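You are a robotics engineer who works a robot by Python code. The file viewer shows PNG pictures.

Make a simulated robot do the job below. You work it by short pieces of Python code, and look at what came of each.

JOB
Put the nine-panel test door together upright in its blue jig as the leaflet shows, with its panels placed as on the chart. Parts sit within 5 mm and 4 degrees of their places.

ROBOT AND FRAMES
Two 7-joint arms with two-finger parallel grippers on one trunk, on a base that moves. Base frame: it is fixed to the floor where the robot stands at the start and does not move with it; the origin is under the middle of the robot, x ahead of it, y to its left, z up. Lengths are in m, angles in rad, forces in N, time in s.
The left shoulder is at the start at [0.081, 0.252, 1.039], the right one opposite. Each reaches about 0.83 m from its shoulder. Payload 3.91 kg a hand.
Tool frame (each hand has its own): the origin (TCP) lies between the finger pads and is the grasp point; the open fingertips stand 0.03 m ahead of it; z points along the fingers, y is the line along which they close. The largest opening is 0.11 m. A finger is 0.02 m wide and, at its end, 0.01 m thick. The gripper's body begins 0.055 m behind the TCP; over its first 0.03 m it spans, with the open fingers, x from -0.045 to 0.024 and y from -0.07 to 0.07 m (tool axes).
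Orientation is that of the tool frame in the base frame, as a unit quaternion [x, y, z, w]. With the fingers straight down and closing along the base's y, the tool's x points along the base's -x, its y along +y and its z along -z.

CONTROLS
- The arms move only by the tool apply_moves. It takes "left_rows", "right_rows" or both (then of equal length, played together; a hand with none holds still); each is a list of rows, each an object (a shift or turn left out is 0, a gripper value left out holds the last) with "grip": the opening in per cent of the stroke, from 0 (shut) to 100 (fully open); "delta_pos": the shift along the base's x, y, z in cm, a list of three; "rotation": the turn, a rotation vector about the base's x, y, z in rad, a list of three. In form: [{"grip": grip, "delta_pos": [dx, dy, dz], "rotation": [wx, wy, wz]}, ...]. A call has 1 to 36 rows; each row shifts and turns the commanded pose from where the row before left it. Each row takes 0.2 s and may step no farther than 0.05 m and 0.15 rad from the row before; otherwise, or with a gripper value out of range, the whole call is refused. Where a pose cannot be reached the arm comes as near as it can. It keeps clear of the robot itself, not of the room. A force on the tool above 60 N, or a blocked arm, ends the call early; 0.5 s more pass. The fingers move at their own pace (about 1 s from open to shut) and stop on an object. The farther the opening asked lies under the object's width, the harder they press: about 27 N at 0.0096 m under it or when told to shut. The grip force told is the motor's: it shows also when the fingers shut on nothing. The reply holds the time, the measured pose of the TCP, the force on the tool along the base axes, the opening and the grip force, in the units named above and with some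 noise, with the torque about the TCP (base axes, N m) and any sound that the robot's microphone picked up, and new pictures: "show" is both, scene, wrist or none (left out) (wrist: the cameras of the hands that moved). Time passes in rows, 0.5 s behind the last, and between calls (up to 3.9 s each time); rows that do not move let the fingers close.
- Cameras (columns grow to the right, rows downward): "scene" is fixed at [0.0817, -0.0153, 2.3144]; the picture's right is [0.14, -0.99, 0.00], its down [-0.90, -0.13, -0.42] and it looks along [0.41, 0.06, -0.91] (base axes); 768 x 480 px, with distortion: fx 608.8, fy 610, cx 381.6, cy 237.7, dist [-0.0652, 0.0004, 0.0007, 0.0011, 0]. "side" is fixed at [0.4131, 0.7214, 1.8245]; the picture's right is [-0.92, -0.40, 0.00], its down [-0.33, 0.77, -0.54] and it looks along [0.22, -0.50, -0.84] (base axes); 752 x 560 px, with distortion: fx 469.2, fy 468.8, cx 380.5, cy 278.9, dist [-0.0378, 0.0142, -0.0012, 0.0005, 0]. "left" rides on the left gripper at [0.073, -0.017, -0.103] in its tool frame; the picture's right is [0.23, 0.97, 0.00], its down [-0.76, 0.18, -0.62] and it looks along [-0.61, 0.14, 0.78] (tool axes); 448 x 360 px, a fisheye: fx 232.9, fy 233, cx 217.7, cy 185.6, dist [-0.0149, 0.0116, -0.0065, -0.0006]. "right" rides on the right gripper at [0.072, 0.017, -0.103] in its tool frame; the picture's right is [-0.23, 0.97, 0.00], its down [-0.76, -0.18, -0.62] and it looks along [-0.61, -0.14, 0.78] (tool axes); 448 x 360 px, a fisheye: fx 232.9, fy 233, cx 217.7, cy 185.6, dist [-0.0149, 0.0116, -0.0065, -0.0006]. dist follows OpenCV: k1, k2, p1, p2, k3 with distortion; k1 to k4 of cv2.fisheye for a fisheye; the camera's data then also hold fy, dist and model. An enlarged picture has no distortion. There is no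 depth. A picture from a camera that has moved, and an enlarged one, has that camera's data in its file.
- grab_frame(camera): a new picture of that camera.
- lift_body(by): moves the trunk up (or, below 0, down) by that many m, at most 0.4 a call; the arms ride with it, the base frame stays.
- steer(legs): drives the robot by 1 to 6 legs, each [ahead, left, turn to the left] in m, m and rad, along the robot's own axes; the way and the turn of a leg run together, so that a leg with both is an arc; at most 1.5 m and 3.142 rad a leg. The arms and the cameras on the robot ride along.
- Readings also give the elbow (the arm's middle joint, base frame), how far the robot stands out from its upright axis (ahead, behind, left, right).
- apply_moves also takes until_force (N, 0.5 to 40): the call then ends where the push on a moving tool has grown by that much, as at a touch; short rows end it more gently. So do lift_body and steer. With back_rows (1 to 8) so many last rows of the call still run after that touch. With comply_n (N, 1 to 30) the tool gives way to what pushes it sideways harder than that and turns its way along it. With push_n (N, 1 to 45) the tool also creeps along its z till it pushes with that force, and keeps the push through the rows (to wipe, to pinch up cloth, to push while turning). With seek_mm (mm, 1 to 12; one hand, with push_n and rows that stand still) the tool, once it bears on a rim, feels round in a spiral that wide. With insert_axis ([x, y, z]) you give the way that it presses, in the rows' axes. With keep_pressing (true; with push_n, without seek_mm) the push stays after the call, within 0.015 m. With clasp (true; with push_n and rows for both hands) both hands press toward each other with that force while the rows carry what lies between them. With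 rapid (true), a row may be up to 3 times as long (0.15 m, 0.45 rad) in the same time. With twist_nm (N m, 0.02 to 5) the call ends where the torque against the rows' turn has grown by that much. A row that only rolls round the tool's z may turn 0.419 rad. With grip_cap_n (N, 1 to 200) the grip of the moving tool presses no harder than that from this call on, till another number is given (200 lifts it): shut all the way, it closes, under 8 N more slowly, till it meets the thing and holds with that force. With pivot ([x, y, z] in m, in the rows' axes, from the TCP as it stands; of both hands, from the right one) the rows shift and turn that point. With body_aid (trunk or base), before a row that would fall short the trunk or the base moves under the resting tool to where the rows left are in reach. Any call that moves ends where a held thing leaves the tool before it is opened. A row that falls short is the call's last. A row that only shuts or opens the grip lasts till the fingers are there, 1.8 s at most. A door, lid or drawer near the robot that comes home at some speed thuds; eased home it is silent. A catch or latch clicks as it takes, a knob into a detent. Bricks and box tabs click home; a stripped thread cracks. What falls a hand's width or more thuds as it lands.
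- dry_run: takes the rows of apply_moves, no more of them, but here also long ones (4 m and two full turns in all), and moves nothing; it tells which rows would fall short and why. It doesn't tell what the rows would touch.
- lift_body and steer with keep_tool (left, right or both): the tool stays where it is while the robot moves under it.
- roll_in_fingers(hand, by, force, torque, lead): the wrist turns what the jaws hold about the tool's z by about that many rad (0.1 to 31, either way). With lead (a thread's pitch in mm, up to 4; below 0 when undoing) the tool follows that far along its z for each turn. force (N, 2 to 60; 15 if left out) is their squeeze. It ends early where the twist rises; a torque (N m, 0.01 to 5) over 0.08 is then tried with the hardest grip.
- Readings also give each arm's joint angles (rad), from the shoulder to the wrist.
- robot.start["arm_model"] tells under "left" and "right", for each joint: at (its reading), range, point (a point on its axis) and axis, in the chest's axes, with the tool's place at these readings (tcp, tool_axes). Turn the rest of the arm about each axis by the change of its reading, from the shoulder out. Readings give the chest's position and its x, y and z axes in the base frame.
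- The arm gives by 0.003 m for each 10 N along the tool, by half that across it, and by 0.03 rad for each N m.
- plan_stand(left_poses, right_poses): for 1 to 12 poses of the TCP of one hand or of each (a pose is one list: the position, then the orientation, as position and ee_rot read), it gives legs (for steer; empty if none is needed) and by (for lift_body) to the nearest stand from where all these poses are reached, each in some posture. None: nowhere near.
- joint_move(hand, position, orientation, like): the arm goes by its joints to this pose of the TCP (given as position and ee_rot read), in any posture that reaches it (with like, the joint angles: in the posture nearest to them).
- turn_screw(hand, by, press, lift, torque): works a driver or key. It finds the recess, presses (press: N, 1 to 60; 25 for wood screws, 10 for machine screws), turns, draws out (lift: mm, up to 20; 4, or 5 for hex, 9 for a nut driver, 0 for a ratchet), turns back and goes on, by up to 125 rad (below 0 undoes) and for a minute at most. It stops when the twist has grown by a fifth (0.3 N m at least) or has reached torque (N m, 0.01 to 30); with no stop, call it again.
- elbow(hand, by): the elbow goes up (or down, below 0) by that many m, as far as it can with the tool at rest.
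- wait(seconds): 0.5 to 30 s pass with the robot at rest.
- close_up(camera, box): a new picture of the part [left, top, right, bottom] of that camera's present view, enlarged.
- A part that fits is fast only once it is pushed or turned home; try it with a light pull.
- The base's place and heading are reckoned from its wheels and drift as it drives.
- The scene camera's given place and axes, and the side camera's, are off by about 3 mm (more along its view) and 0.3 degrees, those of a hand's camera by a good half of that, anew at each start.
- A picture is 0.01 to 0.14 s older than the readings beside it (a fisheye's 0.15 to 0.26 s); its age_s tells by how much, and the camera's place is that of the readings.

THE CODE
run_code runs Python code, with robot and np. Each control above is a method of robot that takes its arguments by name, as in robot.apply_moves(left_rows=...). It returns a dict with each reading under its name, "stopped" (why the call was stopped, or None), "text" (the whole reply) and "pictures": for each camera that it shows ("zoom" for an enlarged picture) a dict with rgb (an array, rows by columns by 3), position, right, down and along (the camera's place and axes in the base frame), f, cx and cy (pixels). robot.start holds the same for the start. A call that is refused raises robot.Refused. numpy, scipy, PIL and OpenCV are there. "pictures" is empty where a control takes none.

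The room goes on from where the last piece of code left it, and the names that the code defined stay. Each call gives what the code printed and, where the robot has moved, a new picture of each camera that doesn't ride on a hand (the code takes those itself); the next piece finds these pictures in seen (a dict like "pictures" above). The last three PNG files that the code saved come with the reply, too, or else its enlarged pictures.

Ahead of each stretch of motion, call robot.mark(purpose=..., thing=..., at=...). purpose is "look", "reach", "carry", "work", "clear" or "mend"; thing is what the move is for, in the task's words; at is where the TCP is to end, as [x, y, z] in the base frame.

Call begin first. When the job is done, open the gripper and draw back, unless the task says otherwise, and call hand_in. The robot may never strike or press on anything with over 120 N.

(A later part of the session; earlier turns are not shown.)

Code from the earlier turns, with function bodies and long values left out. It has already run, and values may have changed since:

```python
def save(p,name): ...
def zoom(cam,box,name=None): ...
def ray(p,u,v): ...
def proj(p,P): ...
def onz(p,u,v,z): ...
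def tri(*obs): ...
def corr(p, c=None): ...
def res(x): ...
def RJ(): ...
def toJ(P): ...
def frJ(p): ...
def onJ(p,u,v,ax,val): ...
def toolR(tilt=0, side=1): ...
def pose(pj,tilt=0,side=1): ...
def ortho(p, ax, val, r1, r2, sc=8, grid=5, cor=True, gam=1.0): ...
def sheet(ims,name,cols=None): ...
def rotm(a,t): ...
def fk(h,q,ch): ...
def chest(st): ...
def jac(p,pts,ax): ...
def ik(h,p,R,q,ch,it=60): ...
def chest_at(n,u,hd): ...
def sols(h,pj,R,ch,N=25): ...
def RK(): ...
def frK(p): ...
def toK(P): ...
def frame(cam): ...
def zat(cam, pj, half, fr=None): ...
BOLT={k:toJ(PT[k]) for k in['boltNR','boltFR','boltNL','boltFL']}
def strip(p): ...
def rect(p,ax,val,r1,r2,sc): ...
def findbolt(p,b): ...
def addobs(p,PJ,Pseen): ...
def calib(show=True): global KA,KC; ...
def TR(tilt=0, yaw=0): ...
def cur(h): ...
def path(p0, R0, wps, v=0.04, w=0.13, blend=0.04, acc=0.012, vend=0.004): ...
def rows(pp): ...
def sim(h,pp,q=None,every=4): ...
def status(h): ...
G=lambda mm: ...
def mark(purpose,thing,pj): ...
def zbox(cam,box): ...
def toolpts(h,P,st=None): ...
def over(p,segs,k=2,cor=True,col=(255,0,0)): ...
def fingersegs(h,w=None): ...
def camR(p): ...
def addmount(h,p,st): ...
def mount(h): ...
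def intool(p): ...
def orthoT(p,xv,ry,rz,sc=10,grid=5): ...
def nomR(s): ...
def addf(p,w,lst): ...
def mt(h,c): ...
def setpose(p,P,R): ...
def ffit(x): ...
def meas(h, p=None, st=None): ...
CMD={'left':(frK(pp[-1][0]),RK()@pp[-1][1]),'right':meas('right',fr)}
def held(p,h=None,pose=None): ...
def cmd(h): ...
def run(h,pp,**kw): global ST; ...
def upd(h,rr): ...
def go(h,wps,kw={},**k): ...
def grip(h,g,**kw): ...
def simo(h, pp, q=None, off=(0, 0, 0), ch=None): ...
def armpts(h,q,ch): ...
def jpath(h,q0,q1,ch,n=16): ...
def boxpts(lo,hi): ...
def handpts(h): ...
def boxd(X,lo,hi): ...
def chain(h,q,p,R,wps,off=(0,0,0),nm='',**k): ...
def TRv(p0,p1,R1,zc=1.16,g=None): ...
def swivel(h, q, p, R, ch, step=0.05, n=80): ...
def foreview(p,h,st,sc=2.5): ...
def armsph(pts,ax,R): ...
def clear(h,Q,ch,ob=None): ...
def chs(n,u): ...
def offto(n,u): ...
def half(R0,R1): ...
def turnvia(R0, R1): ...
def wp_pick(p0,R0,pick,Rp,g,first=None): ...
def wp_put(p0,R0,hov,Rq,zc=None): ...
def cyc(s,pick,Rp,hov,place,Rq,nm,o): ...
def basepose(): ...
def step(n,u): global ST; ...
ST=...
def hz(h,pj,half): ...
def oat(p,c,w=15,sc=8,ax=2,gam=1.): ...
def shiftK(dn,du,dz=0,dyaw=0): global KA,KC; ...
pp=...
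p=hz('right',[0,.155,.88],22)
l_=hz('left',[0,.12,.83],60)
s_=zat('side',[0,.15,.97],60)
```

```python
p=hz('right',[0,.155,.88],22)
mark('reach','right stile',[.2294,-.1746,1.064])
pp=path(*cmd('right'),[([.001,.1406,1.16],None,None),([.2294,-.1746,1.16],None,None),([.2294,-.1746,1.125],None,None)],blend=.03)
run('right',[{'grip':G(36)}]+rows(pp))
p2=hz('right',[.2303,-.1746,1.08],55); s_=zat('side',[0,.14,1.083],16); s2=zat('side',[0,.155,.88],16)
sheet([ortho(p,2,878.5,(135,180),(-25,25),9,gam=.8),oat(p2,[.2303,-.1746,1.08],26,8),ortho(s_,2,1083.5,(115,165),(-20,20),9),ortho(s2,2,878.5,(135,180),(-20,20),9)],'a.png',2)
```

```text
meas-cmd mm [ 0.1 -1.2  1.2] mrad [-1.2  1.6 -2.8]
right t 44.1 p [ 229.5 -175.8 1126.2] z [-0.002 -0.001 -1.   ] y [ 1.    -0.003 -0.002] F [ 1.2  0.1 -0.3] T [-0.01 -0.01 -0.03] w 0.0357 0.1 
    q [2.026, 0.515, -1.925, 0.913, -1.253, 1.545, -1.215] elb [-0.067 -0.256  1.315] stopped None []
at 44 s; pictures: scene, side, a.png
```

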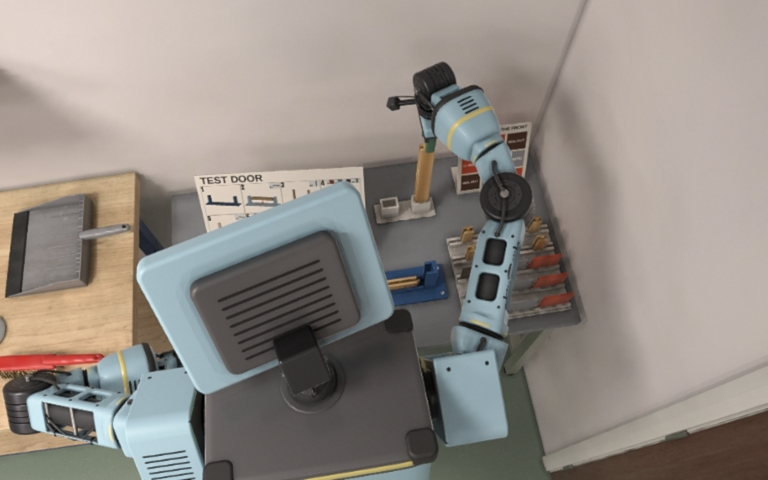

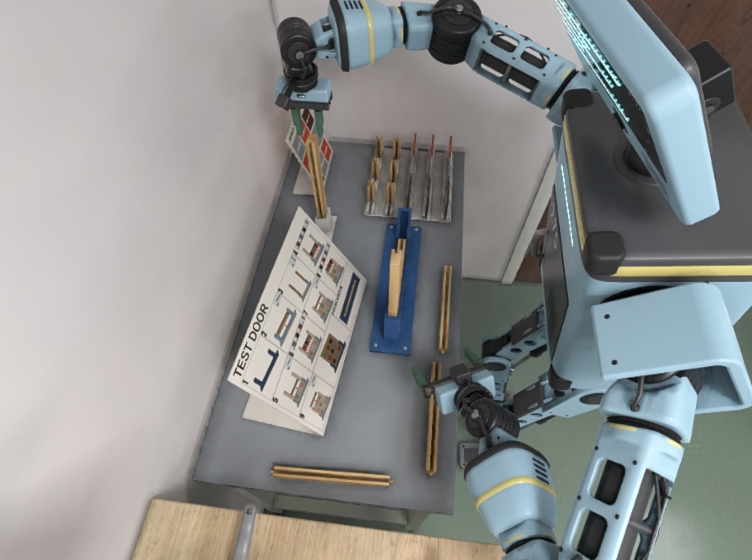

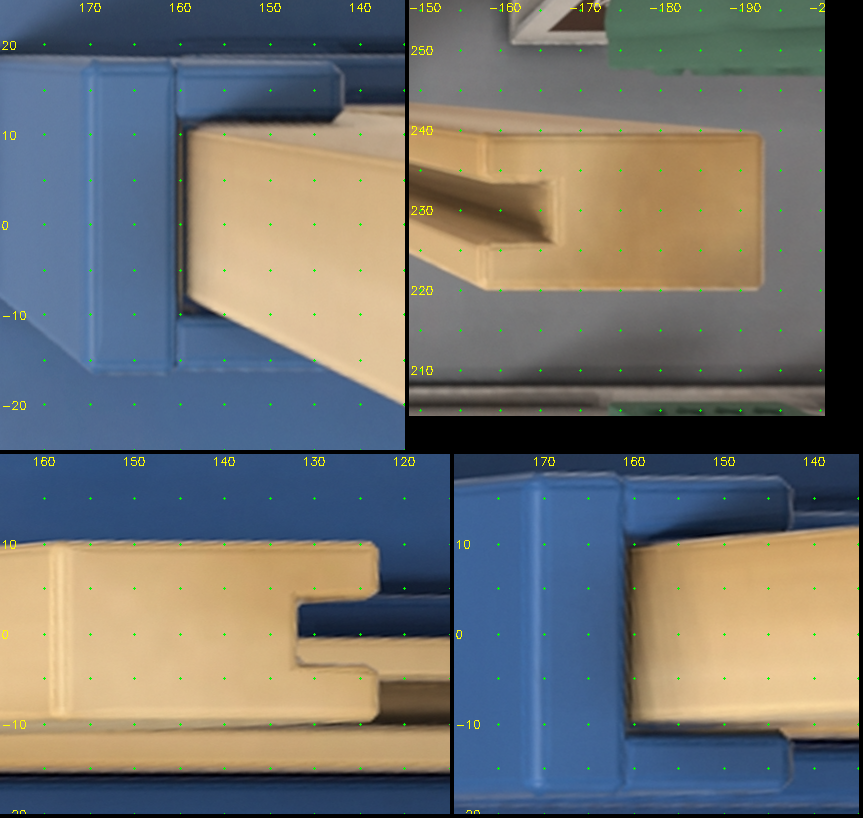

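```python
go('right',[([.2298,-.175,1.064],None,None)],v=.03)
grip('right',0); print(ST['right_mean force'])
mark('carry','right stile',[0,-.1405,1.067])
go('right',[([.2298,-.175,1.17],None,None),([.1,-.155,1.2],None,None),([.0005,-.1403,1.2],None,None),([.0005,-.1403,1.187],None,None)],blend=.03,acc=.008)
p=hz('right',[0,-.135,.86],26)
s_=zat('side',[0,-.14,.88],18); sc_=zat('scene',[0,-.145,.86],20)
sheet([ortho(p,2,878.5,(-165,-115),(-25,25),9,gam=.8),ortho(p,2,887,(-165,-115),(-25,25),9,gam=.8),ortho(p,2,803,(-150,-100),(-25,25),9,gam=.8),ortho(s_,1,-122.3,(-25,25),(855,905),9),ortho(sc_,0,-10,(-180,-110),(780,920),5),ortho(sc_,0,-17.5,(-180,-110),(780,920),5)],'a.png',3)
sheet([p['rgb'],s_['rgb']],'b.png')
```

```text
meas-cmd mm [-0.5 -1.4 -0.6] mrad [-1.2  1.6 -2.8]
right t 45.3 p [ 229.3 -176.4 1063.4] z [-0.002 -0.001 -1.   ] y [ 1.    -0.003 -0.002] F [1.  0.2 0. ] T [ 0.    0.01 -0.04] w 0.0357 0.0 
    q [1.955, 0.525, -1.974, 0.948, -1.255, 1.428, -1.204] elb [-0.066 -0.256  1.291] stopped None []
    meas-cmd mm [-0.6 -1.1 -0.3] mrad [-1.2  1.6 -2.8]
right t 45.8 p [ 229.2 -176.1 1063.7] z [-0.002 -0.001 -1.   ] y [ 1.    -0.003 -0.002] F [-0.3 -0.1  1. ] T [-0.05 -0.05 -0.03] w 0.0195 27.2 
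    q [1.955, 0.525, -1.974, 0.948, -1.255, 1.428, -1.203] elb [-0.066 -0.256  1.291] stopped None []
[0.22, 0.3, 0.18]
    meas-cmd mm [ 0.2 -0.2  0.7] mrad [-1.2  1.6 -2.8]
right t 48.6 p [   0.7 -140.5 1187.7] z [-0.002 -0.001 -1.   ] y [ 1.    -0.003 -0.002] F [ 0.2 -0.3 -0.1] T [-0.    0.02  0.  ] w 0.0195 27.2 
    q [2.419, 0.993, -1.941, 2.032, -1.176, 1.595, -0.592] elb [-0.191 -0.381  1.36 ] stopped None []
at 49 s; pictures: scene, side, a.png, b.png
```

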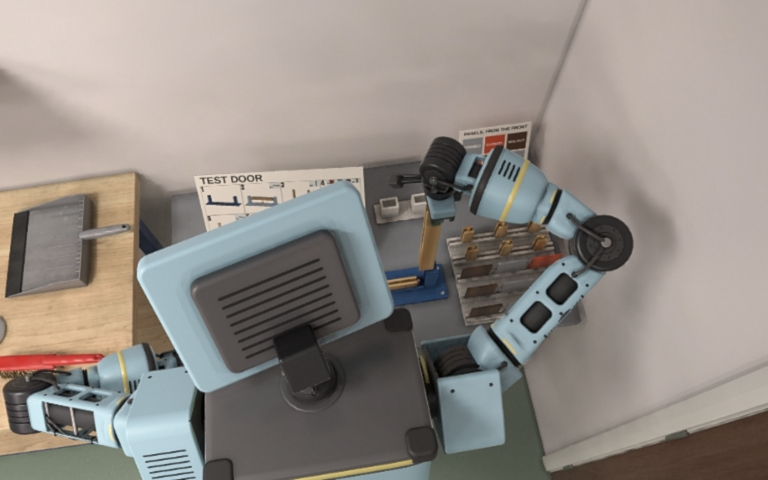

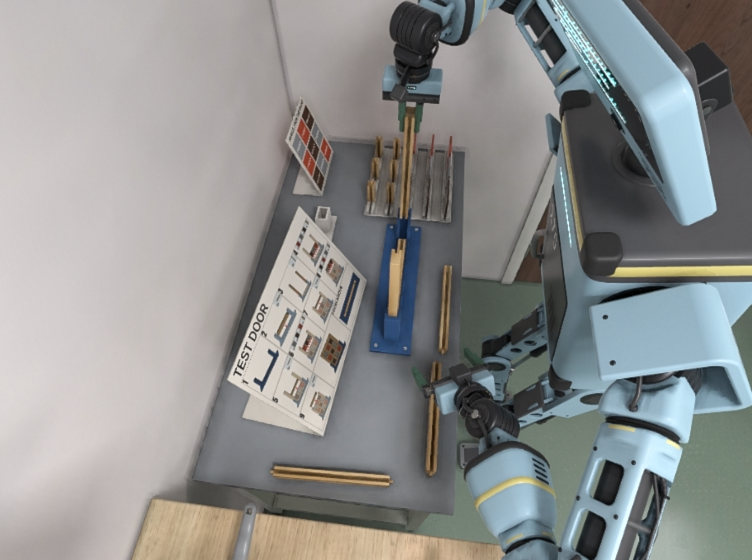

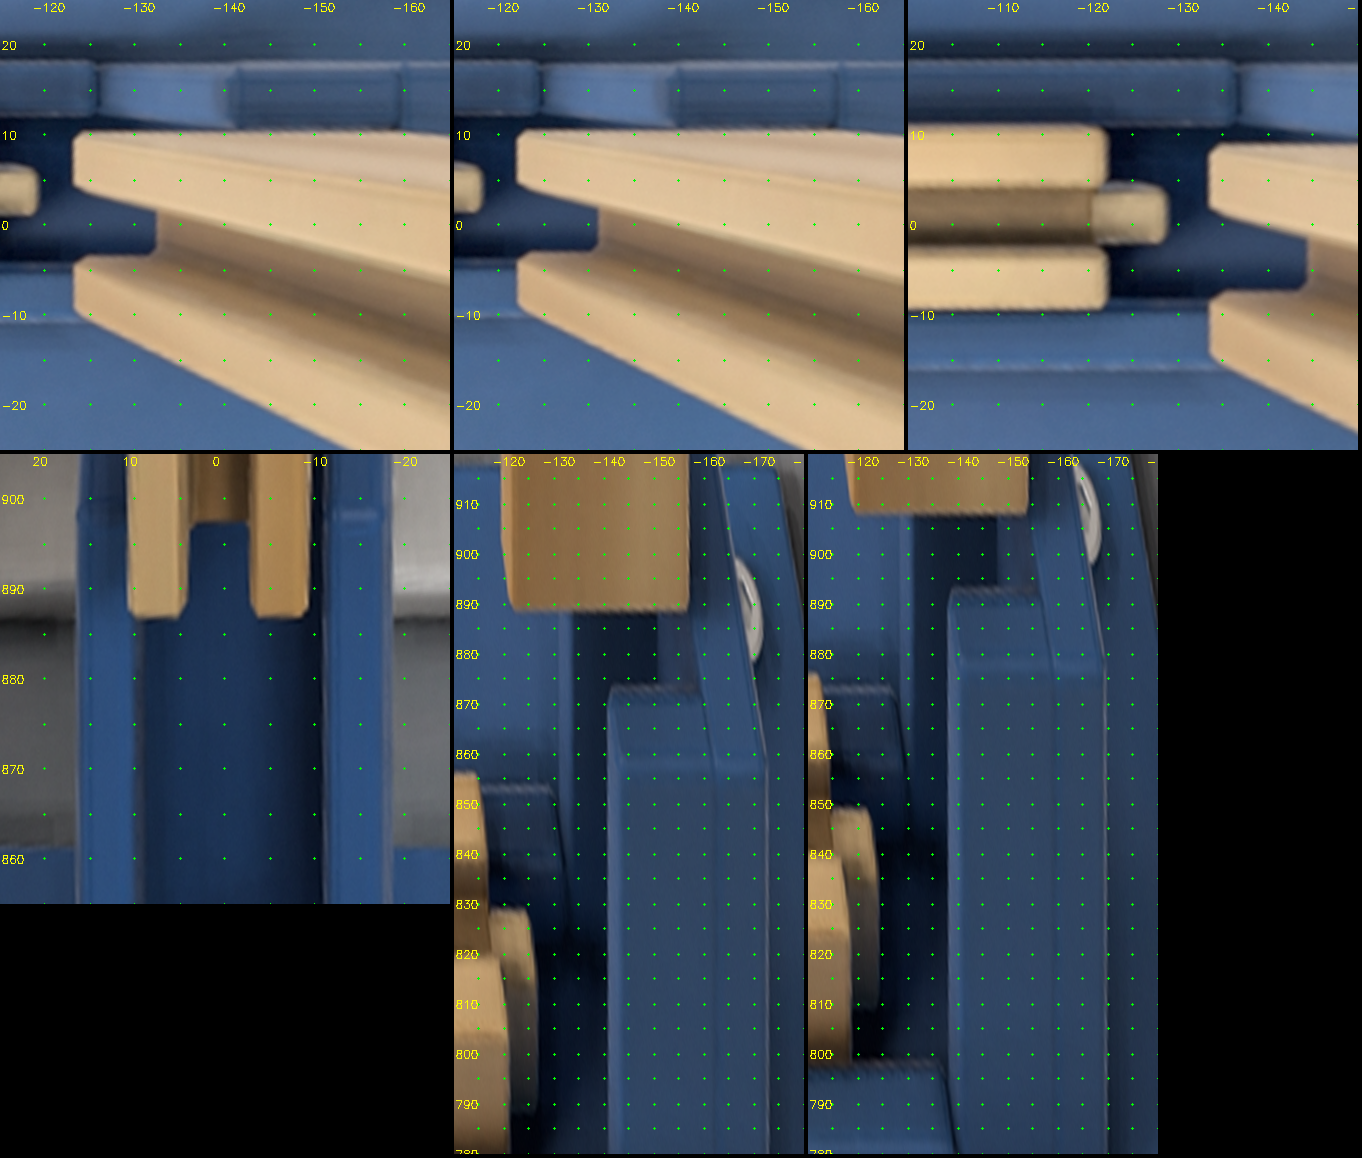

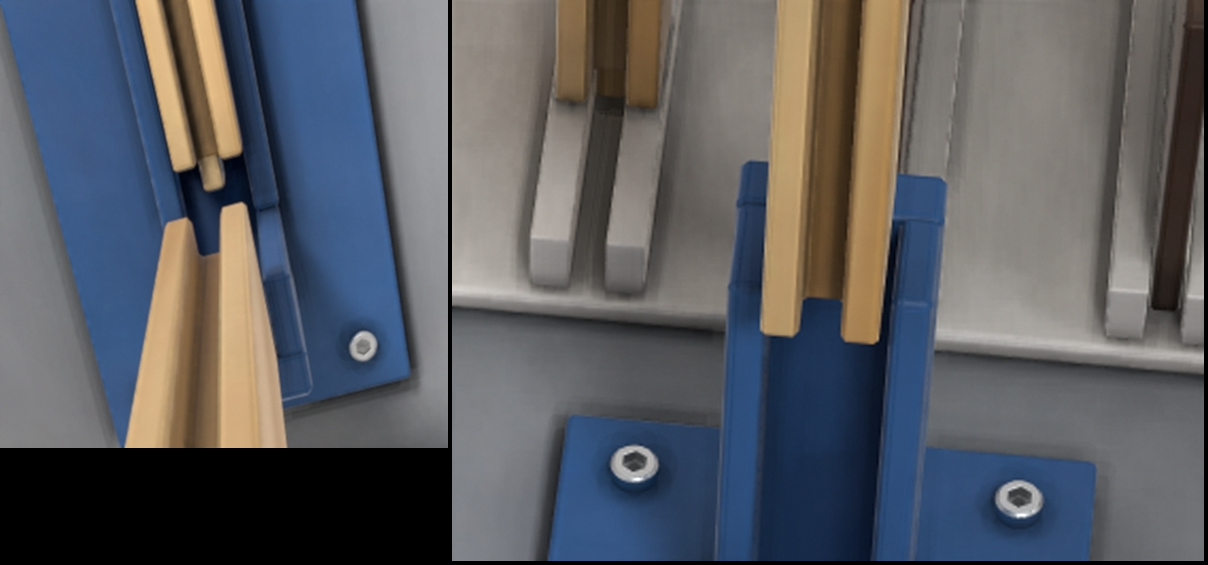

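```python
go('right',[([.0001,-.1415,1.183],None,None),([.0001,-.1415,1.0668],None,None)],kw=dict(until_force=7),v=.005,blend=.002)
p=hz('right',[0,-.125,.83],35); sc_=zat('scene',[0,-.135,.84],24)
sheet([ortho(p,2,803,(-140,-90),(-25,25),9,gam=.8),sc_['rgb']],'a.png')
```

```text
meas-cmd mm [-0.5  0.2  1.4] mrad [ 1.6  1.2 -2.8]
right t 53.9 p [  -0.4 -141.3 1068.2] z [-0.001  0.002 -1.   ] y [ 1.    -0.003 -0.001] F [-0.3 -0.   0.2] T [ 0.14 -0.1  -0.04] w 0.0195 27.2 
    q [2.196, 1.023, -2.046, 2.121, -1.426, 1.374, -0.539] elb [-0.179 -0.385  1.315] stopped None []
at 54 s; pictures: scene, side, a.png
```

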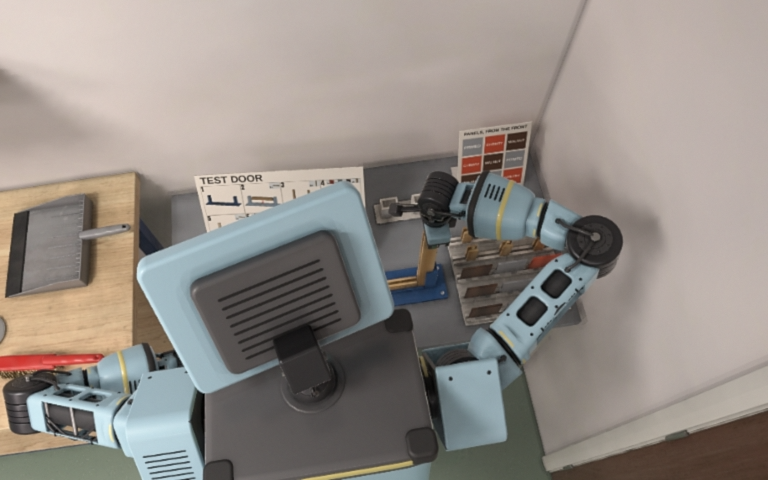

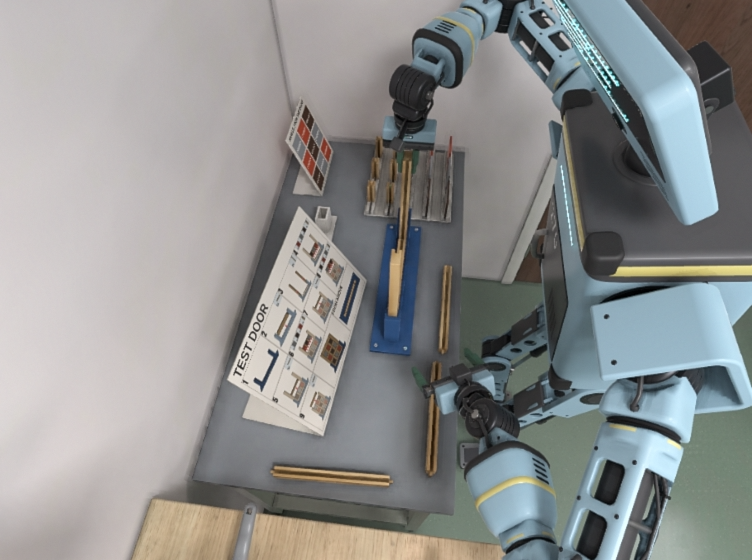

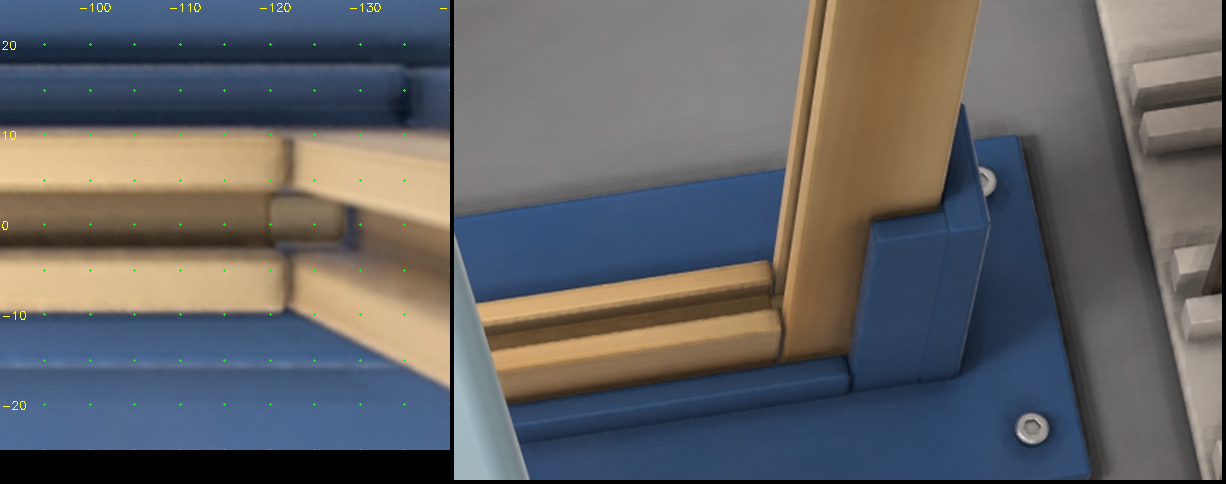

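```python
mark('clear','right stile',[0,-.1415,1.135])
run('right',[{'grip':G(34)}]+rows(path(*cmd('right'),[([.0001,-.1415,1.135],None,None)],v=.035)))
p=hz('right',[0,-.14,1.083],50)
mark('reach','cherry panel, bottom row',[-.115,-.459,.843])
step(-.48,.115)
s_=zat('side',[0,-.14,1.083],16)
sheet([oat(p,[0,-.14,1.083],26,8),ortho(s_,2,1083.5,(-165,-115),(-20,20),9)],'a.png')
sheet([frame('left')['rgb'],frame('right')['rgb']],'b.png')
```

```text
meas-cmd mm [1.1 0.1 1.3] mrad [ 1.6  1.2 -1.2]
right t 55.6 p [   1.2 -141.4 1136.3] z [-0.001  0.002 -1.   ] y [ 1.    -0.001 -0.001] F [0.5 0.  1.5] T [ 0.02 -0.05  0.01] w 0.0336 0.0 
    q [2.334, 1.019, -1.983, 2.089, -1.279, 1.501, -0.572] elb [-0.191 -0.385  1.34 ] stopped None []
stopped None robot [-0.4759  0.1118 -0.0024] [0.1458, 0.0603, 0.305] [0.1453, 0.0616, 1.2478]
left meas-cmd [-1.8  3.  -0.2] [-0.5  2.  -6.3]
right meas-cmd [-3.2  2.3  0.5] [ 2.2  2.6 -6.7]
at 57 s; pictures: scene, side, a.png, b.png
```

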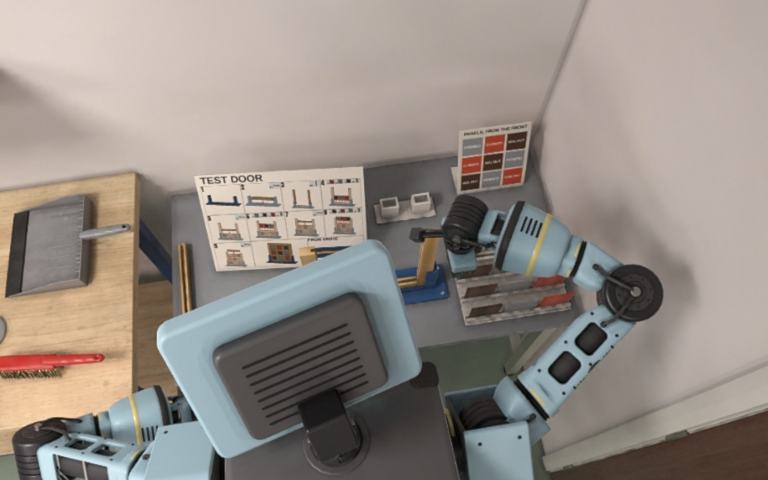

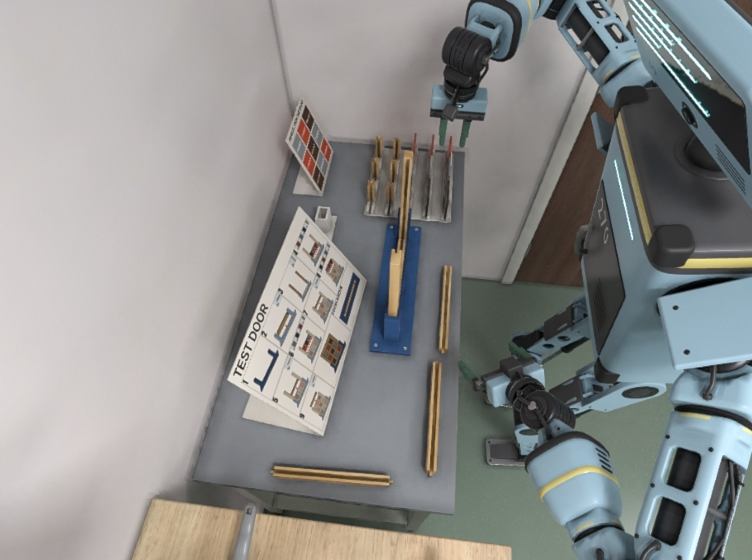

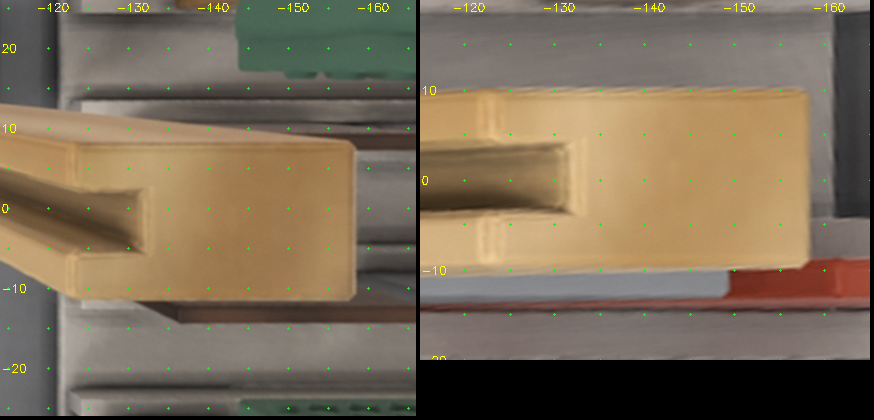

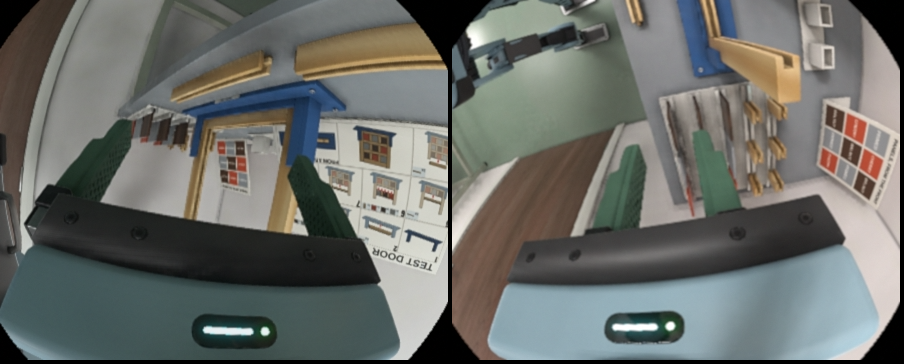

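```python
for h in CMD: CMD[h]=meas(h,frame(h))
print(ST['chest axes'],cmd('right'))
ims=[]
k='boltNR'; p=hz('right',BOLT[k],22); P=findbolt(p,BOLT[k]); print(k,(P-BOLT[k])*1000)
for nm,c_ in(('rail',[0,-.07,.803]),('stR',[0,-.14,1.083]),('r2',[-.13,-.06,.7835]),('mb1',[.0497,-.2797,.85]),('ma3',[.105,-.4703,.85]),('w1',[-.115,-.245,.843])):
    p=hz('right',c_,30); ims.append(oat(p,c_,24,7))
sheet(ims,'a.png',3)
def simc(h,pp,q=None,ob=None,show=True):
    Q,E,W,er=simo(h,pp,q); ch=chest(ST)
    cl=clear(h,Q,ch,ob)
    if show: print('  n',len(pp)-1,'q',Q[-1].round(2),'elb',E[-1].round(2),'err %.3f'%er,cl,'end',clear(h,Q[-1:],ch,ob))
    return Q[-1]
p0,R0=cmd('right')
pp=path(p0,R0,[([-.115,-.36,1.02],None,G(24)),([-.115,-.459,.93],TR(30),None),([-.115,-.459,.843],None,None)]); q=simc('right',pp)
for dq in(0,-.3):
    Q=swivel('right',q,pp[-1][0],pp[-1][1],chest(ST)); q_=Q[np.argmin(abs(Q[:,2]-q[2]-dq))]
    p2=path(pp[-1][0],TR(30),[([-.115,-.459,.95],None,None),([-.125,-.05,.95],None,None),([0,-.06,.91],None,None),([0,-.067,.89],None,None),([0,-.079,.874],None,None)]); simc('right',p2,q_)
```

```text
[[0.9363, 0.291, -0.1965], [-0.2968, 0.9549, -0.0002], [0.1875, 0.0585, 0.9805]] (array([-0.0953, -0.1662,  1.1355]), array([[ 0.0027,  1.    , -0.0026],
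       [ 1.    , -0.0027,  0.0022],
       [ 0.0022, -0.0026, -1.    ]]))
boltNR [-0.1279  0.8925  0.    ]
  n 14 q [ 1.84  1.2  -2.44  1.68 -2.16  1.11 -0.75] elb [-0.32 -0.44  1.23] err 0.000 {'stL': (313, 241), 'stR': (138, 76), 'wall': (33, 80)} end {'stL': (449, 433), 'stR': (187, 162), 'wall': (49, 80)}
  n 19 q [ 1.69  0.29 -2.11  1.43 -1.77  1.5  -0.35] elb [-0.13 -0.21  1.2 ] err 0.000 {'stL': (45, 27), 'stR': (6, 31), 'wall': (35, 80)} end {'stL': (60, 48), 'stR': (7, 31), 'wall': (274, 460)}
  n 19 q [ 1.74  0.27 -2.18  1.43 -1.72  1.45 -0.34] elb [-0.13 -0.2   1.21] err 0.000 {'stL': (45, 27), 'stR': (7, 31), 'wall': (36, 80)} end {'stL': (61, 48), 'stR': (7, 31), 'wall': (279, 460)}
at 57 s; pictures: a.png
```

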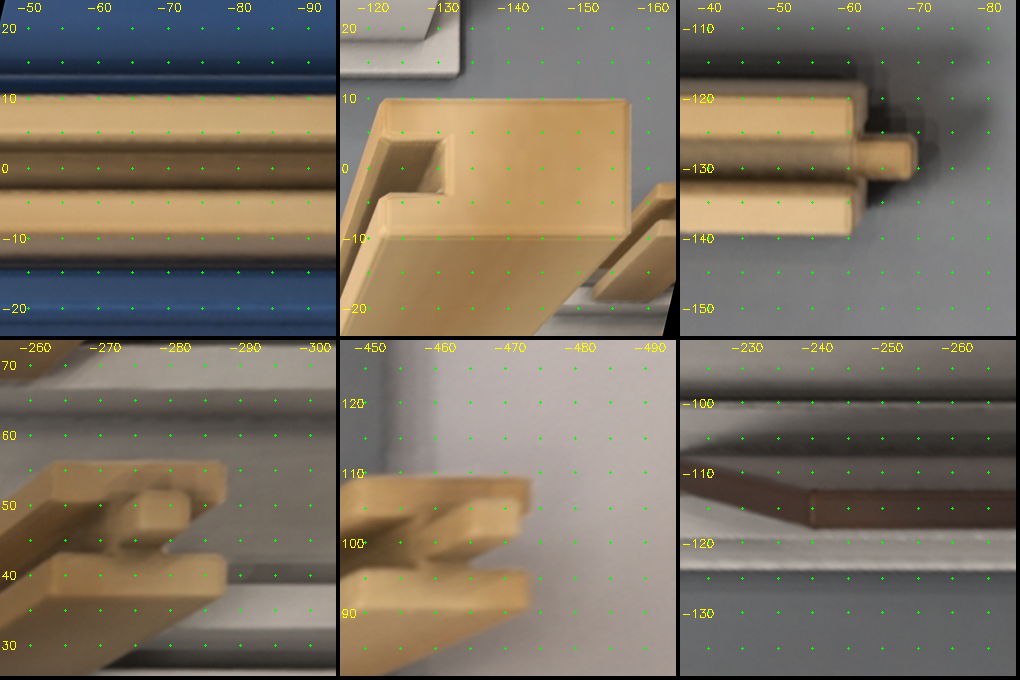

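```python
shiftK(.5,1.0,0,-.15)
for t in(30,34,38):
  for ug in(-.459,-.452):
    du=ug+.4707; p0,R0=cmd('right')
    pp=path(p0,R0,[([-.115,-.36,1.02],None,G(24)),([-.115,ug,.93],TR(t),None),([-.115,ug,.847],None,None)]); q=simc('right',pp,show=False)
    p2=path(pp[-1][0],TR(t),[([-.115,ug,.95],None,None),([-.13,-.06,.95],None,None),([0,-.076+du,.92],None,None),([0,-.078+du,.893],None,None)]); print(t,ug); q=simc('right',p2,q)
    p3=path(p2[-1][0],TR(t),[([0,-.078+du,.879],None,None),([0,-.091+du,.878],None,None)]); simc('right',p3,q)
    Q=swivel('right',q,p2[-1][0],TR(t),chest(ST)); q_=Q[np.argmin(abs(Q[:,2]+2.45))]; simc('right',p3,q_)
```

```text
30 -0.459
  n 18 q [ 1.72  0.27 -2.08  1.44 -1.74  1.53 -0.34] elb [-0.13 -0.21  1.21] err 0.000 {'stL': (47, 32), 'stR': (12, 43), 'wall': (32, 80)} end {'stL': (48, 35), 'stR': (12, 44), 'wall': (279, 473)}
  n 3 q [ 1.7   0.29 -2.1   1.43 -1.76  1.5  -0.35] elb [-0.13 -0.21  1.2 ] err 0.000 {'stL': (48, 35), 'stR': (6, 31), 'wall': (272, 460)} end {'stL': (61, 48), 'stR': (6, 31), 'wall': (272, 460)}
  n 3 q [ 1.9   0.12 -2.46  1.43 -1.47  1.23 -0.34] elb [-0.12 -0.16  1.26] err 0.000 {'stL': (48, 35), 'stR': (24, 31), 'wall': (312, 460)} end {'stL': (61, 48), 'stR': (24, 31), 'wall': (312, 460)}
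30 -0.452
  n 18 q [ 1.72  0.26 -2.08  1.43 -1.74  1.54 -0.34] elb [-0.13 -0.2   1.21] err 0.000 {'stL': (40, 26), 'stR': (15, 43), 'wall': (33, 87)} end {'stL': (41, 28), 'stR': (15, 51), 'wall': (285, 480)}
  n 3 q [ 1.7   0.28 -2.1   1.42 -1.76  1.51 -0.34] elb [-0.13 -0.21  1.2 ] err 0.000 {'stL': (41, 28), 'stR': (6, 38), 'wall': (278, 467)} end {'stL': (54, 41), 'stR': (6, 38), 'wall': (278, 467)}
  n 3 q [ 1.91  0.09 -2.48  1.42 -1.43  1.21 -0.34] elb [-0.12 -0.15  1.26] err 0.000 {'stL': (41, 28), 'stR': (32, 38), 'wall': (322, 467)} end {'stL': (54, 41), 'stR': (32, 38), 'wall': (322, 467)}
34 -0.459
  n 18 q [ 1.71  0.24 -2.09  1.41 -1.76  1.59 -0.33] elb [-0.13 -0.19  1.21] err 0.000 {'stL': (36, 28), 'stR': (16, 43), 'wall': (34, 85)} end {'stL': (37, 31), 'stR': (16, 49), 'wall': (290, 478)}
  n 3 q [ 1.68  0.26 -2.11  1.4  -1.78  1.56 -0.34] elb [-0.13 -0.2   1.2 ] err 0.000 {'stL': (37, 31), 'stR': (6, 36), 'wall': (283, 465)} end {'stL': (50, 44), 'stR': (6, 36), 'wall': (283, 465)}
  n 3 q [ 1.88  0.09 -2.46  1.4  -1.48  1.29 -0.33] elb [-0.12 -0.15  1.25] err 0.000 {'stL': (37, 31), 'stR': (32, 36), 'wall': (323, 465)} end {'stL': (50, 44), 'stR': (32, 36), 'wall': (323, 465)}
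34 -0.452
  n 18 q [ 1.7   0.22 -2.08  1.39 -1.75  1.6  -0.33] elb [-0.13 -0.19  1.21] err 0.000 {'stL': (29, 22), 'stR': (23, 42), 'wall': (35, 92)} end {'stL': (30, 24), 'stR': (23, 56), 'wall': (296, 485)}
  n 3 q [ 1.68  0.24 -2.1   1.39 -1.78  1.57 -0.34] elb [-0.13 -0.19  1.2 ] err 0.000 {'stL': (30, 24), 'stR': (11, 43), 'wall': (289, 472)} end {'stL': (43, 37), 'stR': (11, 43), 'wall': (289, 472)}
  n 3 q [ 1.89  0.06 -2.49  1.39 -1.44  1.28 -0.33] elb [-0.12 -0.14  1.26] err 0.000 {'stL': (30, 24), 'stR': (40, 43), 'wall': (333, 472)} end {'stL': (43, 37), 'stR': (40, 43), 'wall': (333, 472)}
38 -0.459
  n 18 q [ 1.69  0.2  -2.09  1.37 -1.78  1.65 -0.33] elb [-0.13 -0.18  1.2 ] err 0.000 {'stL': (26, 24), 'stR': (26, 42), 'wall': (37, 90)} end {'stL': (27, 28), 'stR': (26, 54), 'wall': (302, 483)}
  n 3 q [ 1.67  0.22 -2.11  1.36 -1.8   1.62 -0.34] elb [-0.13 -0.19  1.19] err 0.000 {'stL': (27, 28), 'stR': (15, 41), 'wall': (295, 470)} end {'stL': (39, 41), 'stR': (15, 41), 'wall': (295, 470)}
  n 3 q [ 1.86  0.06 -2.46  1.36 -1.49  1.36 -0.32] elb [-0.12 -0.14  1.25] err 0.000 {'stL': (27, 28), 'stR': (38, 41), 'wall': (334, 470)} end {'stL': (40, 41), 'stR': (38, 41), 'wall': (334, 470)}
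38 -0.452
  n 18 q [ 1.69  0.19 -2.09  1.36 -1.77  1.66 -0.33] elb [-0.13 -0.18  1.2 ] err 0.000 {'stL': (19, 19), 'stR': (33, 42), 'wall': (38, 97)} end {'stL': (20, 21), 'stR': (33, 61), 'wall': (308, 490)}
  n 3 q [ 1.66  0.21 -2.11  1.35 -1.8   1.63 -0.34] elb [-0.13 -0.18  1.19] err 0.000 {'stL': (20, 21), 'stR': (22, 48), 'wall': (301, 477)} end {'stL': (33, 34), 'stR': (22, 48), 'wall': (301, 477)}
  n 3 q [ 1.85  0.04 -2.46  1.35 -1.48  1.36 -0.32] elb [-0.12 -0.14  1.25] err 0.000 {'stL': (20, 21), 'stR': (43, 48), 'wall': (339, 477)} end {'stL': (33, 34), 'stR': (43, 48), 'wall': (339, 477)}
at 57 s; pictures: none, as the robot has not moved
```

```python
pp=path(*cmd('right'),[([-.115,-.36,1.02],None,G(24)),([-.115,-.456,.93],TR(36),None),([-.115,-.456,.885],None,None)]); simc('right',pp)
print(robot.dry_run(right_rows=rows(pp))['text'])
run('right',pp)
p=hz('right',[-.115,-.44,.843],70)
sheet([ortho(p,2,843,(-515,-380),(-135,-95),7),ortho(p,1,-430.7,(-135,-95),(770,850),5),p['rgb']],'a.png',1)
```

```text
n 13 q [ 1.94  1.23 -2.44  1.8  -2.22  1.29 -0.72] elb [-0.32 -0.45  1.24] err 0.000 {'stL': (314, 242), 'stR': (135, 73), 'wall': (33, 90)} end {'stL': (431, 424), 'stR': (172, 154), 'wall': (43, 90)}
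every row is in reach
    meas-cmd mm [-0.2  0.6  0.4] mrad [ 0.8  3.9 -2.4]
right t 60.3 p [-115.2 -455.4  885.4] z [-0.005 -0.587 -0.809] y [ 1.    -0.002 -0.004] F [ 0.3 -0.4 -0.1] T [0.04 0.03 0.01] w 0.0237 0.0 
    q [1.682, 1.278, -2.129, 1.78, -2.278, 1.367, -0.784] elb [-0.343 -0.453  1.217] stopped None []
at 60 s; pictures: scene, side, a.png
```

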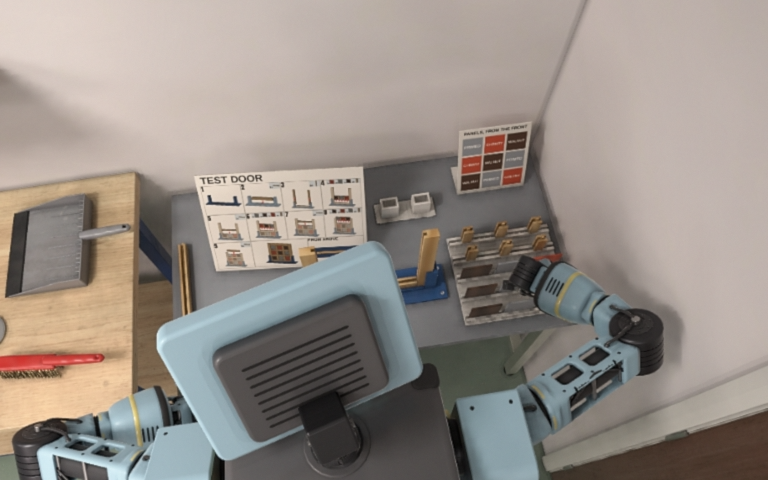

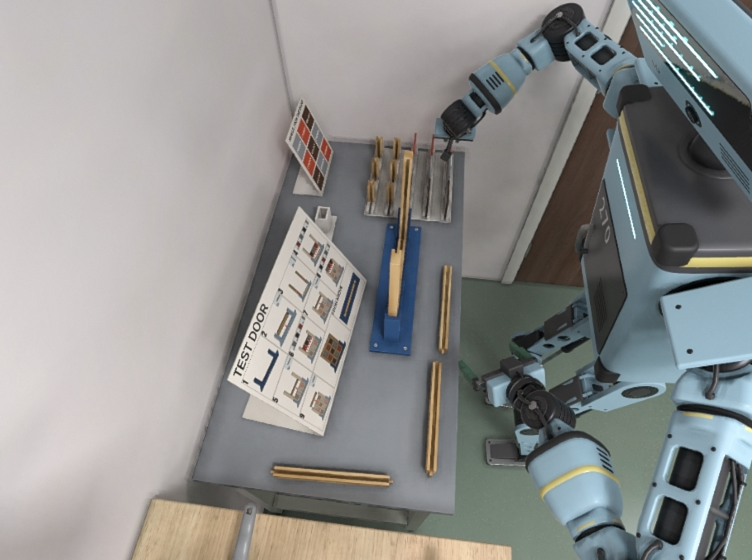

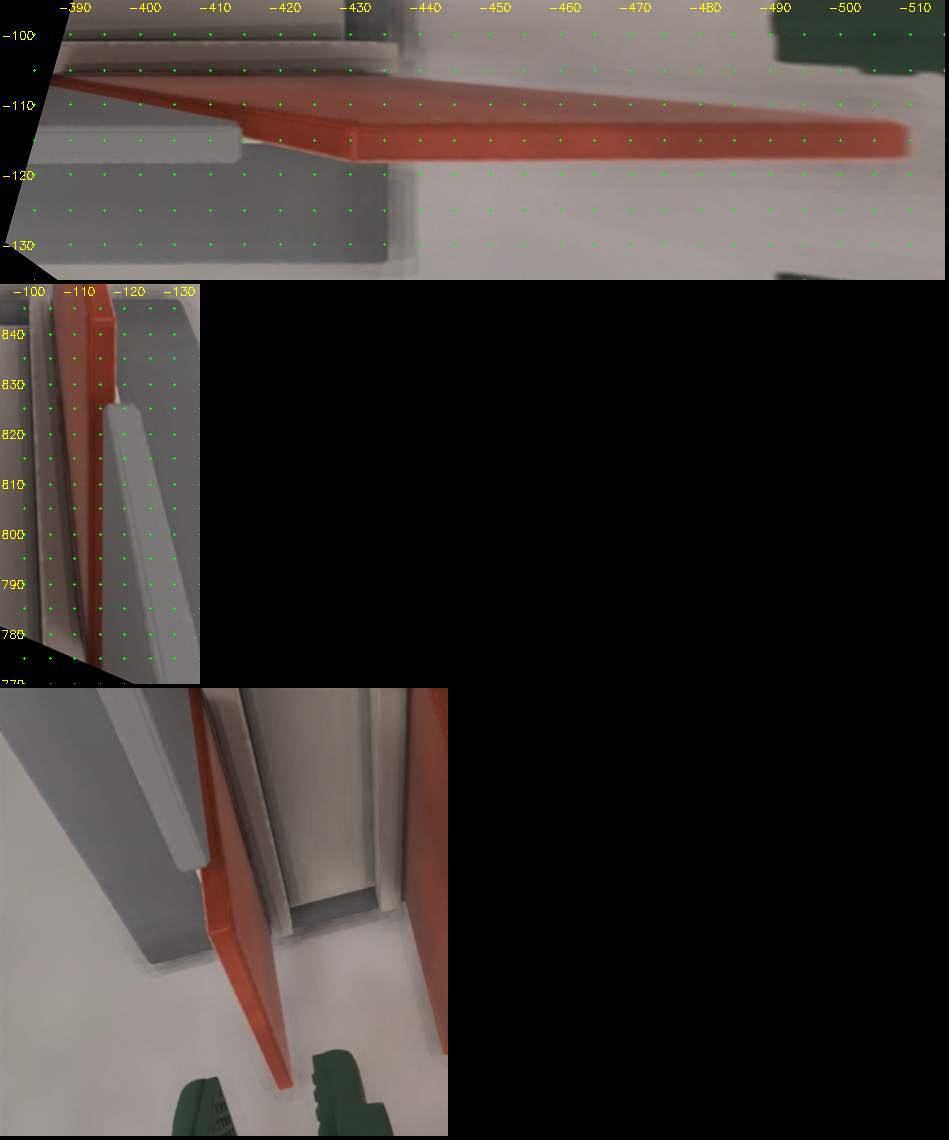

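```python
go('right',[([-.1152,-.456,.845],None,None)],v=.025)
grip('right',0); print(ST['right_mean force'])
for end in([-.03,-.06,.93],[0,-.0633,.893]):
    pp=path(*cmd('right'),[([-.1152,-.456,.965],None,None),([-.135,-.06,.955],None,None),([-.02,-.06,.93],None,None),(end,None,None)],blend=.03); q=simc('right',pp)
```

```text
meas-cmd mm [1.2 0.1 0.5] mrad [-0.7  2.8 -2. ]
right t 61.3 p [-114.  -455.9  845.5] z [-0.003 -0.588 -0.809] y [ 1.    -0.002 -0.003] F [ 0.1  0.3 -0.2] T [-0.03  0.02  0.01] w 0.0237 0.0 
    q [1.587, 1.208, -2.14, 1.691, -2.299, 1.279, -0.726] elb [-0.323 -0.447  1.204] stopped None []
    meas-cmd mm [1.1 0.  0.4] mrad [-0.7  2.8 -2. ]
right t 62.2 p [-114.1 -456.   845.4] z [-0.003 -0.588 -0.809] y [ 1.    -0.002 -0.003] F [ 0.7  0.2 -0.5] T [ 0.01 -0.03  0.01] w 0.0055 26.4 
    q [1.587, 1.208, -2.14, 1.691, -2.299, 1.279, -0.726] elb [-0.323 -0.447  1.204] stopped None []
[-0.01, 0.14, -0.32]
  n 18 q [ 1.62  0.31 -1.87  1.56 -1.88  1.84 -0.28] elb [-0.14 -0.22  1.19] err 0.000 {'stL': (33, 23), 'stR': (30, 45), 'wall': (33, 90)} end {'stL': (34, 23), 'stR': (31, 57), 'wall': (273, 486)}
  n 19 q [ 1.57  0.25 -1.9   1.36 -1.93  1.75 -0.38] elb [-0.14 -0.2   1.17] err 0.000 {'stL': (28, 23), 'stR': (22, 45), 'wall': (33, 90)} end {'stL': (28, 26), 'stR': (22, 54), 'wall': (291, 483)}
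at 62 s; pictures: scene, side
```

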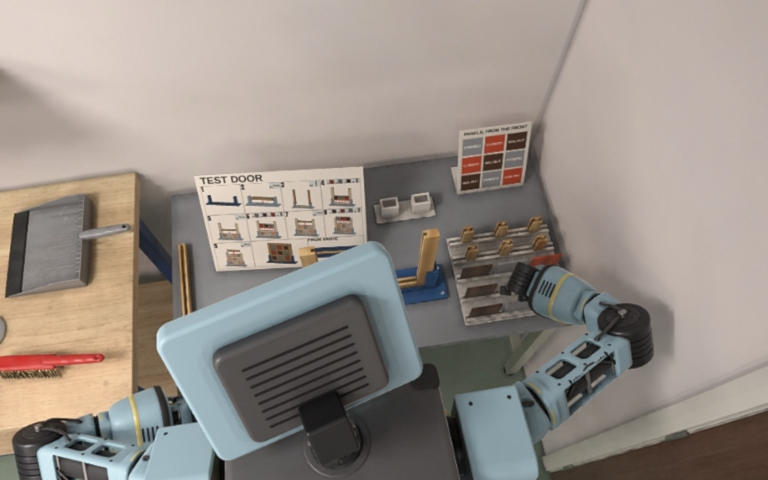

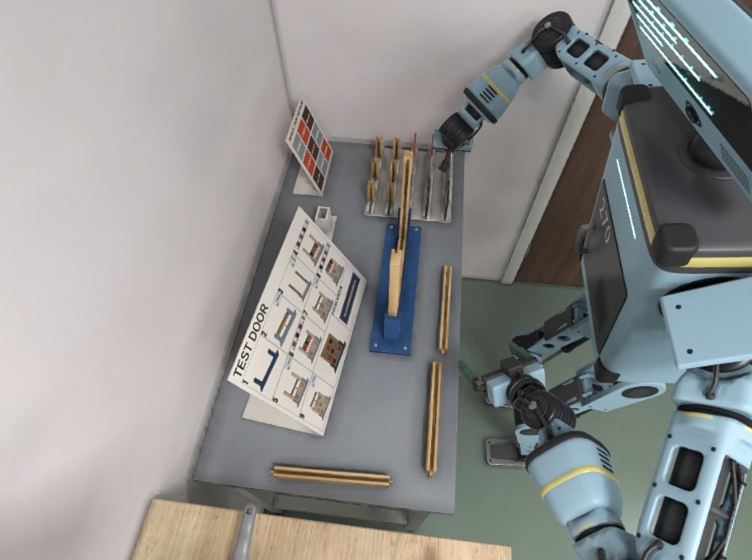

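```python
mark('carry','cherry panel, bottom row right',[0,-.0763,.876])
run('right',pp)
q=np.array(ST['right_joint angles']); ch=chest(ST); print(clear('right',[q],ch))
Q=swivel('right',q,*cmd('right'),ch)
for q_ in Q[::4]:
    p3=path(*cmd('right'),[([0,-.0633,.877],None,None),([0,-.0763,.876],None,None)]); print(toK(fk('right',q_,ch)[2][3]).round(3),end=''); simc('right',p3,q_)
sc_=zat('scene',[0,-.08,1.06],60); l_=hz('left',[0,-.05,.9],70)
sheet([sc_['rgb'],l_['rgb'][::-1,::-1]],'a.png')
```

```text
meas-cmd mm [ 0.9  0.2 -1.2] mrad [-0.7  2.8 -2. ]
right t 66.5 p [  0.9 -63.1 891.8] z [-0.003 -0.588 -0.809] y [ 1.    -0.002 -0.003] F [-0.5 -0.4 -0.2] T [ 0.01 -0.   -0.01] w 0.0055 27.2 
    q [1.677, 0.215, -2.065, 1.367, -1.785, 1.639, -0.346] elb [-0.131 -0.183  1.201] stopped None []
{'stL': (28, 26), 'stR': (24, 55), 'wall': (299, 484)}
[-0.126 -0.117  1.275]  n 3 q [ 1.9   0.   -2.57  1.37 -1.38  1.24 -0.34] elb [-0.12 -0.13  1.26] err 0.000 {'stL': (29, 26), 'stR': (46, 41), 'wall': (348, 470)} end {'stL': (42, 39), 'stR': (46, 41), 'wall': (348, 470)}
[-0.124 -0.137  1.261]  n 3 q [ 1.86  0.06 -2.47  1.37 -1.47  1.32 -0.32] elb [-0.12 -0.14  1.25] err 0.000 {'stL': (29, 26), 'stR': (38, 41), 'wall': (333, 470)} end {'stL': (42, 39), 'stR': (38, 41), 'wall': (333, 470)}
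[-0.124 -0.155  1.243]  n 3 q [ 1.81  0.12 -2.36  1.37 -1.58  1.41 -0.32] elb [-0.12 -0.16  1.23] err 0.000 {'stL': (29, 26), 'stR': (27, 41), 'wall': (317, 470)} end {'stL': (42, 39), 'stR': (27, 41), 'wall': (317, 470)}
[-0.125 -0.171  1.225]  n 3 q [ 1.74  0.18 -2.24  1.37 -1.68  1.5  -0.33] elb [-0.13 -0.18  1.22] err 0.000 {'stL': (29, 26), 'stR': (17, 41), 'wall': (304, 470)} end {'stL': (42, 39), 'stR': (17, 41), 'wall': (304, 470)}
[-0.128 -0.184  1.204]  n 3 q [ 1.67  0.23 -2.12  1.37 -1.79  1.59 -0.34] elb [-0.13 -0.19  1.2 ] err 0.000 {'stL': (29, 26), 'stR': (13, 41), 'wall': (293, 470)} end {'stL': (42, 39), 'stR': (13, 41), 'wall': (293, 470)}
[-0.133 -0.195  1.183]  n 3 q [ 1.6   0.26 -1.99  1.37 -1.89  1.67 -0.36] elb [-0.14 -0.2   1.18] err 0.000 {'stL': (28, 26), 'stR': (11, 41), 'wall': (286, 470)} end {'stL': (41, 39), 'stR': (11, 41), 'wall': (286, 470)}
[-0.139 -0.202  1.162]  n 3 q [ 1.52  0.29 -1.87  1.37 -1.99  1.75 -0.39] elb [-0.14 -0.21  1.15] err 0.000 {'stL': (28, 26), 'stR': (10, 41), 'wall': (281, 470)} end {'stL': (41, 39), 'stR': (10, 41), 'wall': (281, 470)}
[-0.146 -0.207  1.141]  n 3 q [ 1.44  0.31 -1.74  1.37 -2.09  1.82 -0.43] elb [-0.15 -0.21  1.13] err 0.000 {'stL': (28, 26), 'stR': (8, 41), 'wall': (280, 470)} end {'stL': (40, 39), 'stR': (8, 41), 'wall': (280, 470)}
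[-0.154 -0.209  1.12 ]  n 3 q [ 1.37  0.32 -1.62  1.37 -2.2   1.89 -0.48] elb [-0.16 -0.22  1.11] err 0.000 {'stL': (27, 26), 'stR': (8, 41), 'wall': (281, 470)} end {'stL': (40, 39), 'stR': (8, 41), 'wall': (281, 470)}
[-0.163 -0.208  1.1  ]  n 3 q [ 1.29  0.32 -1.5   1.37 -2.31  1.95 -0.53] elb [-0.17 -0.22  1.09] err 0.000 {'stL': (26, 26), 'stR': (9, 41), 'wall': (281, 470)} end {'stL': (39, 39), 'stR': (9, 41), 'wall': (281, 470)}
at 66 s; pictures: scene, side, a.png
```

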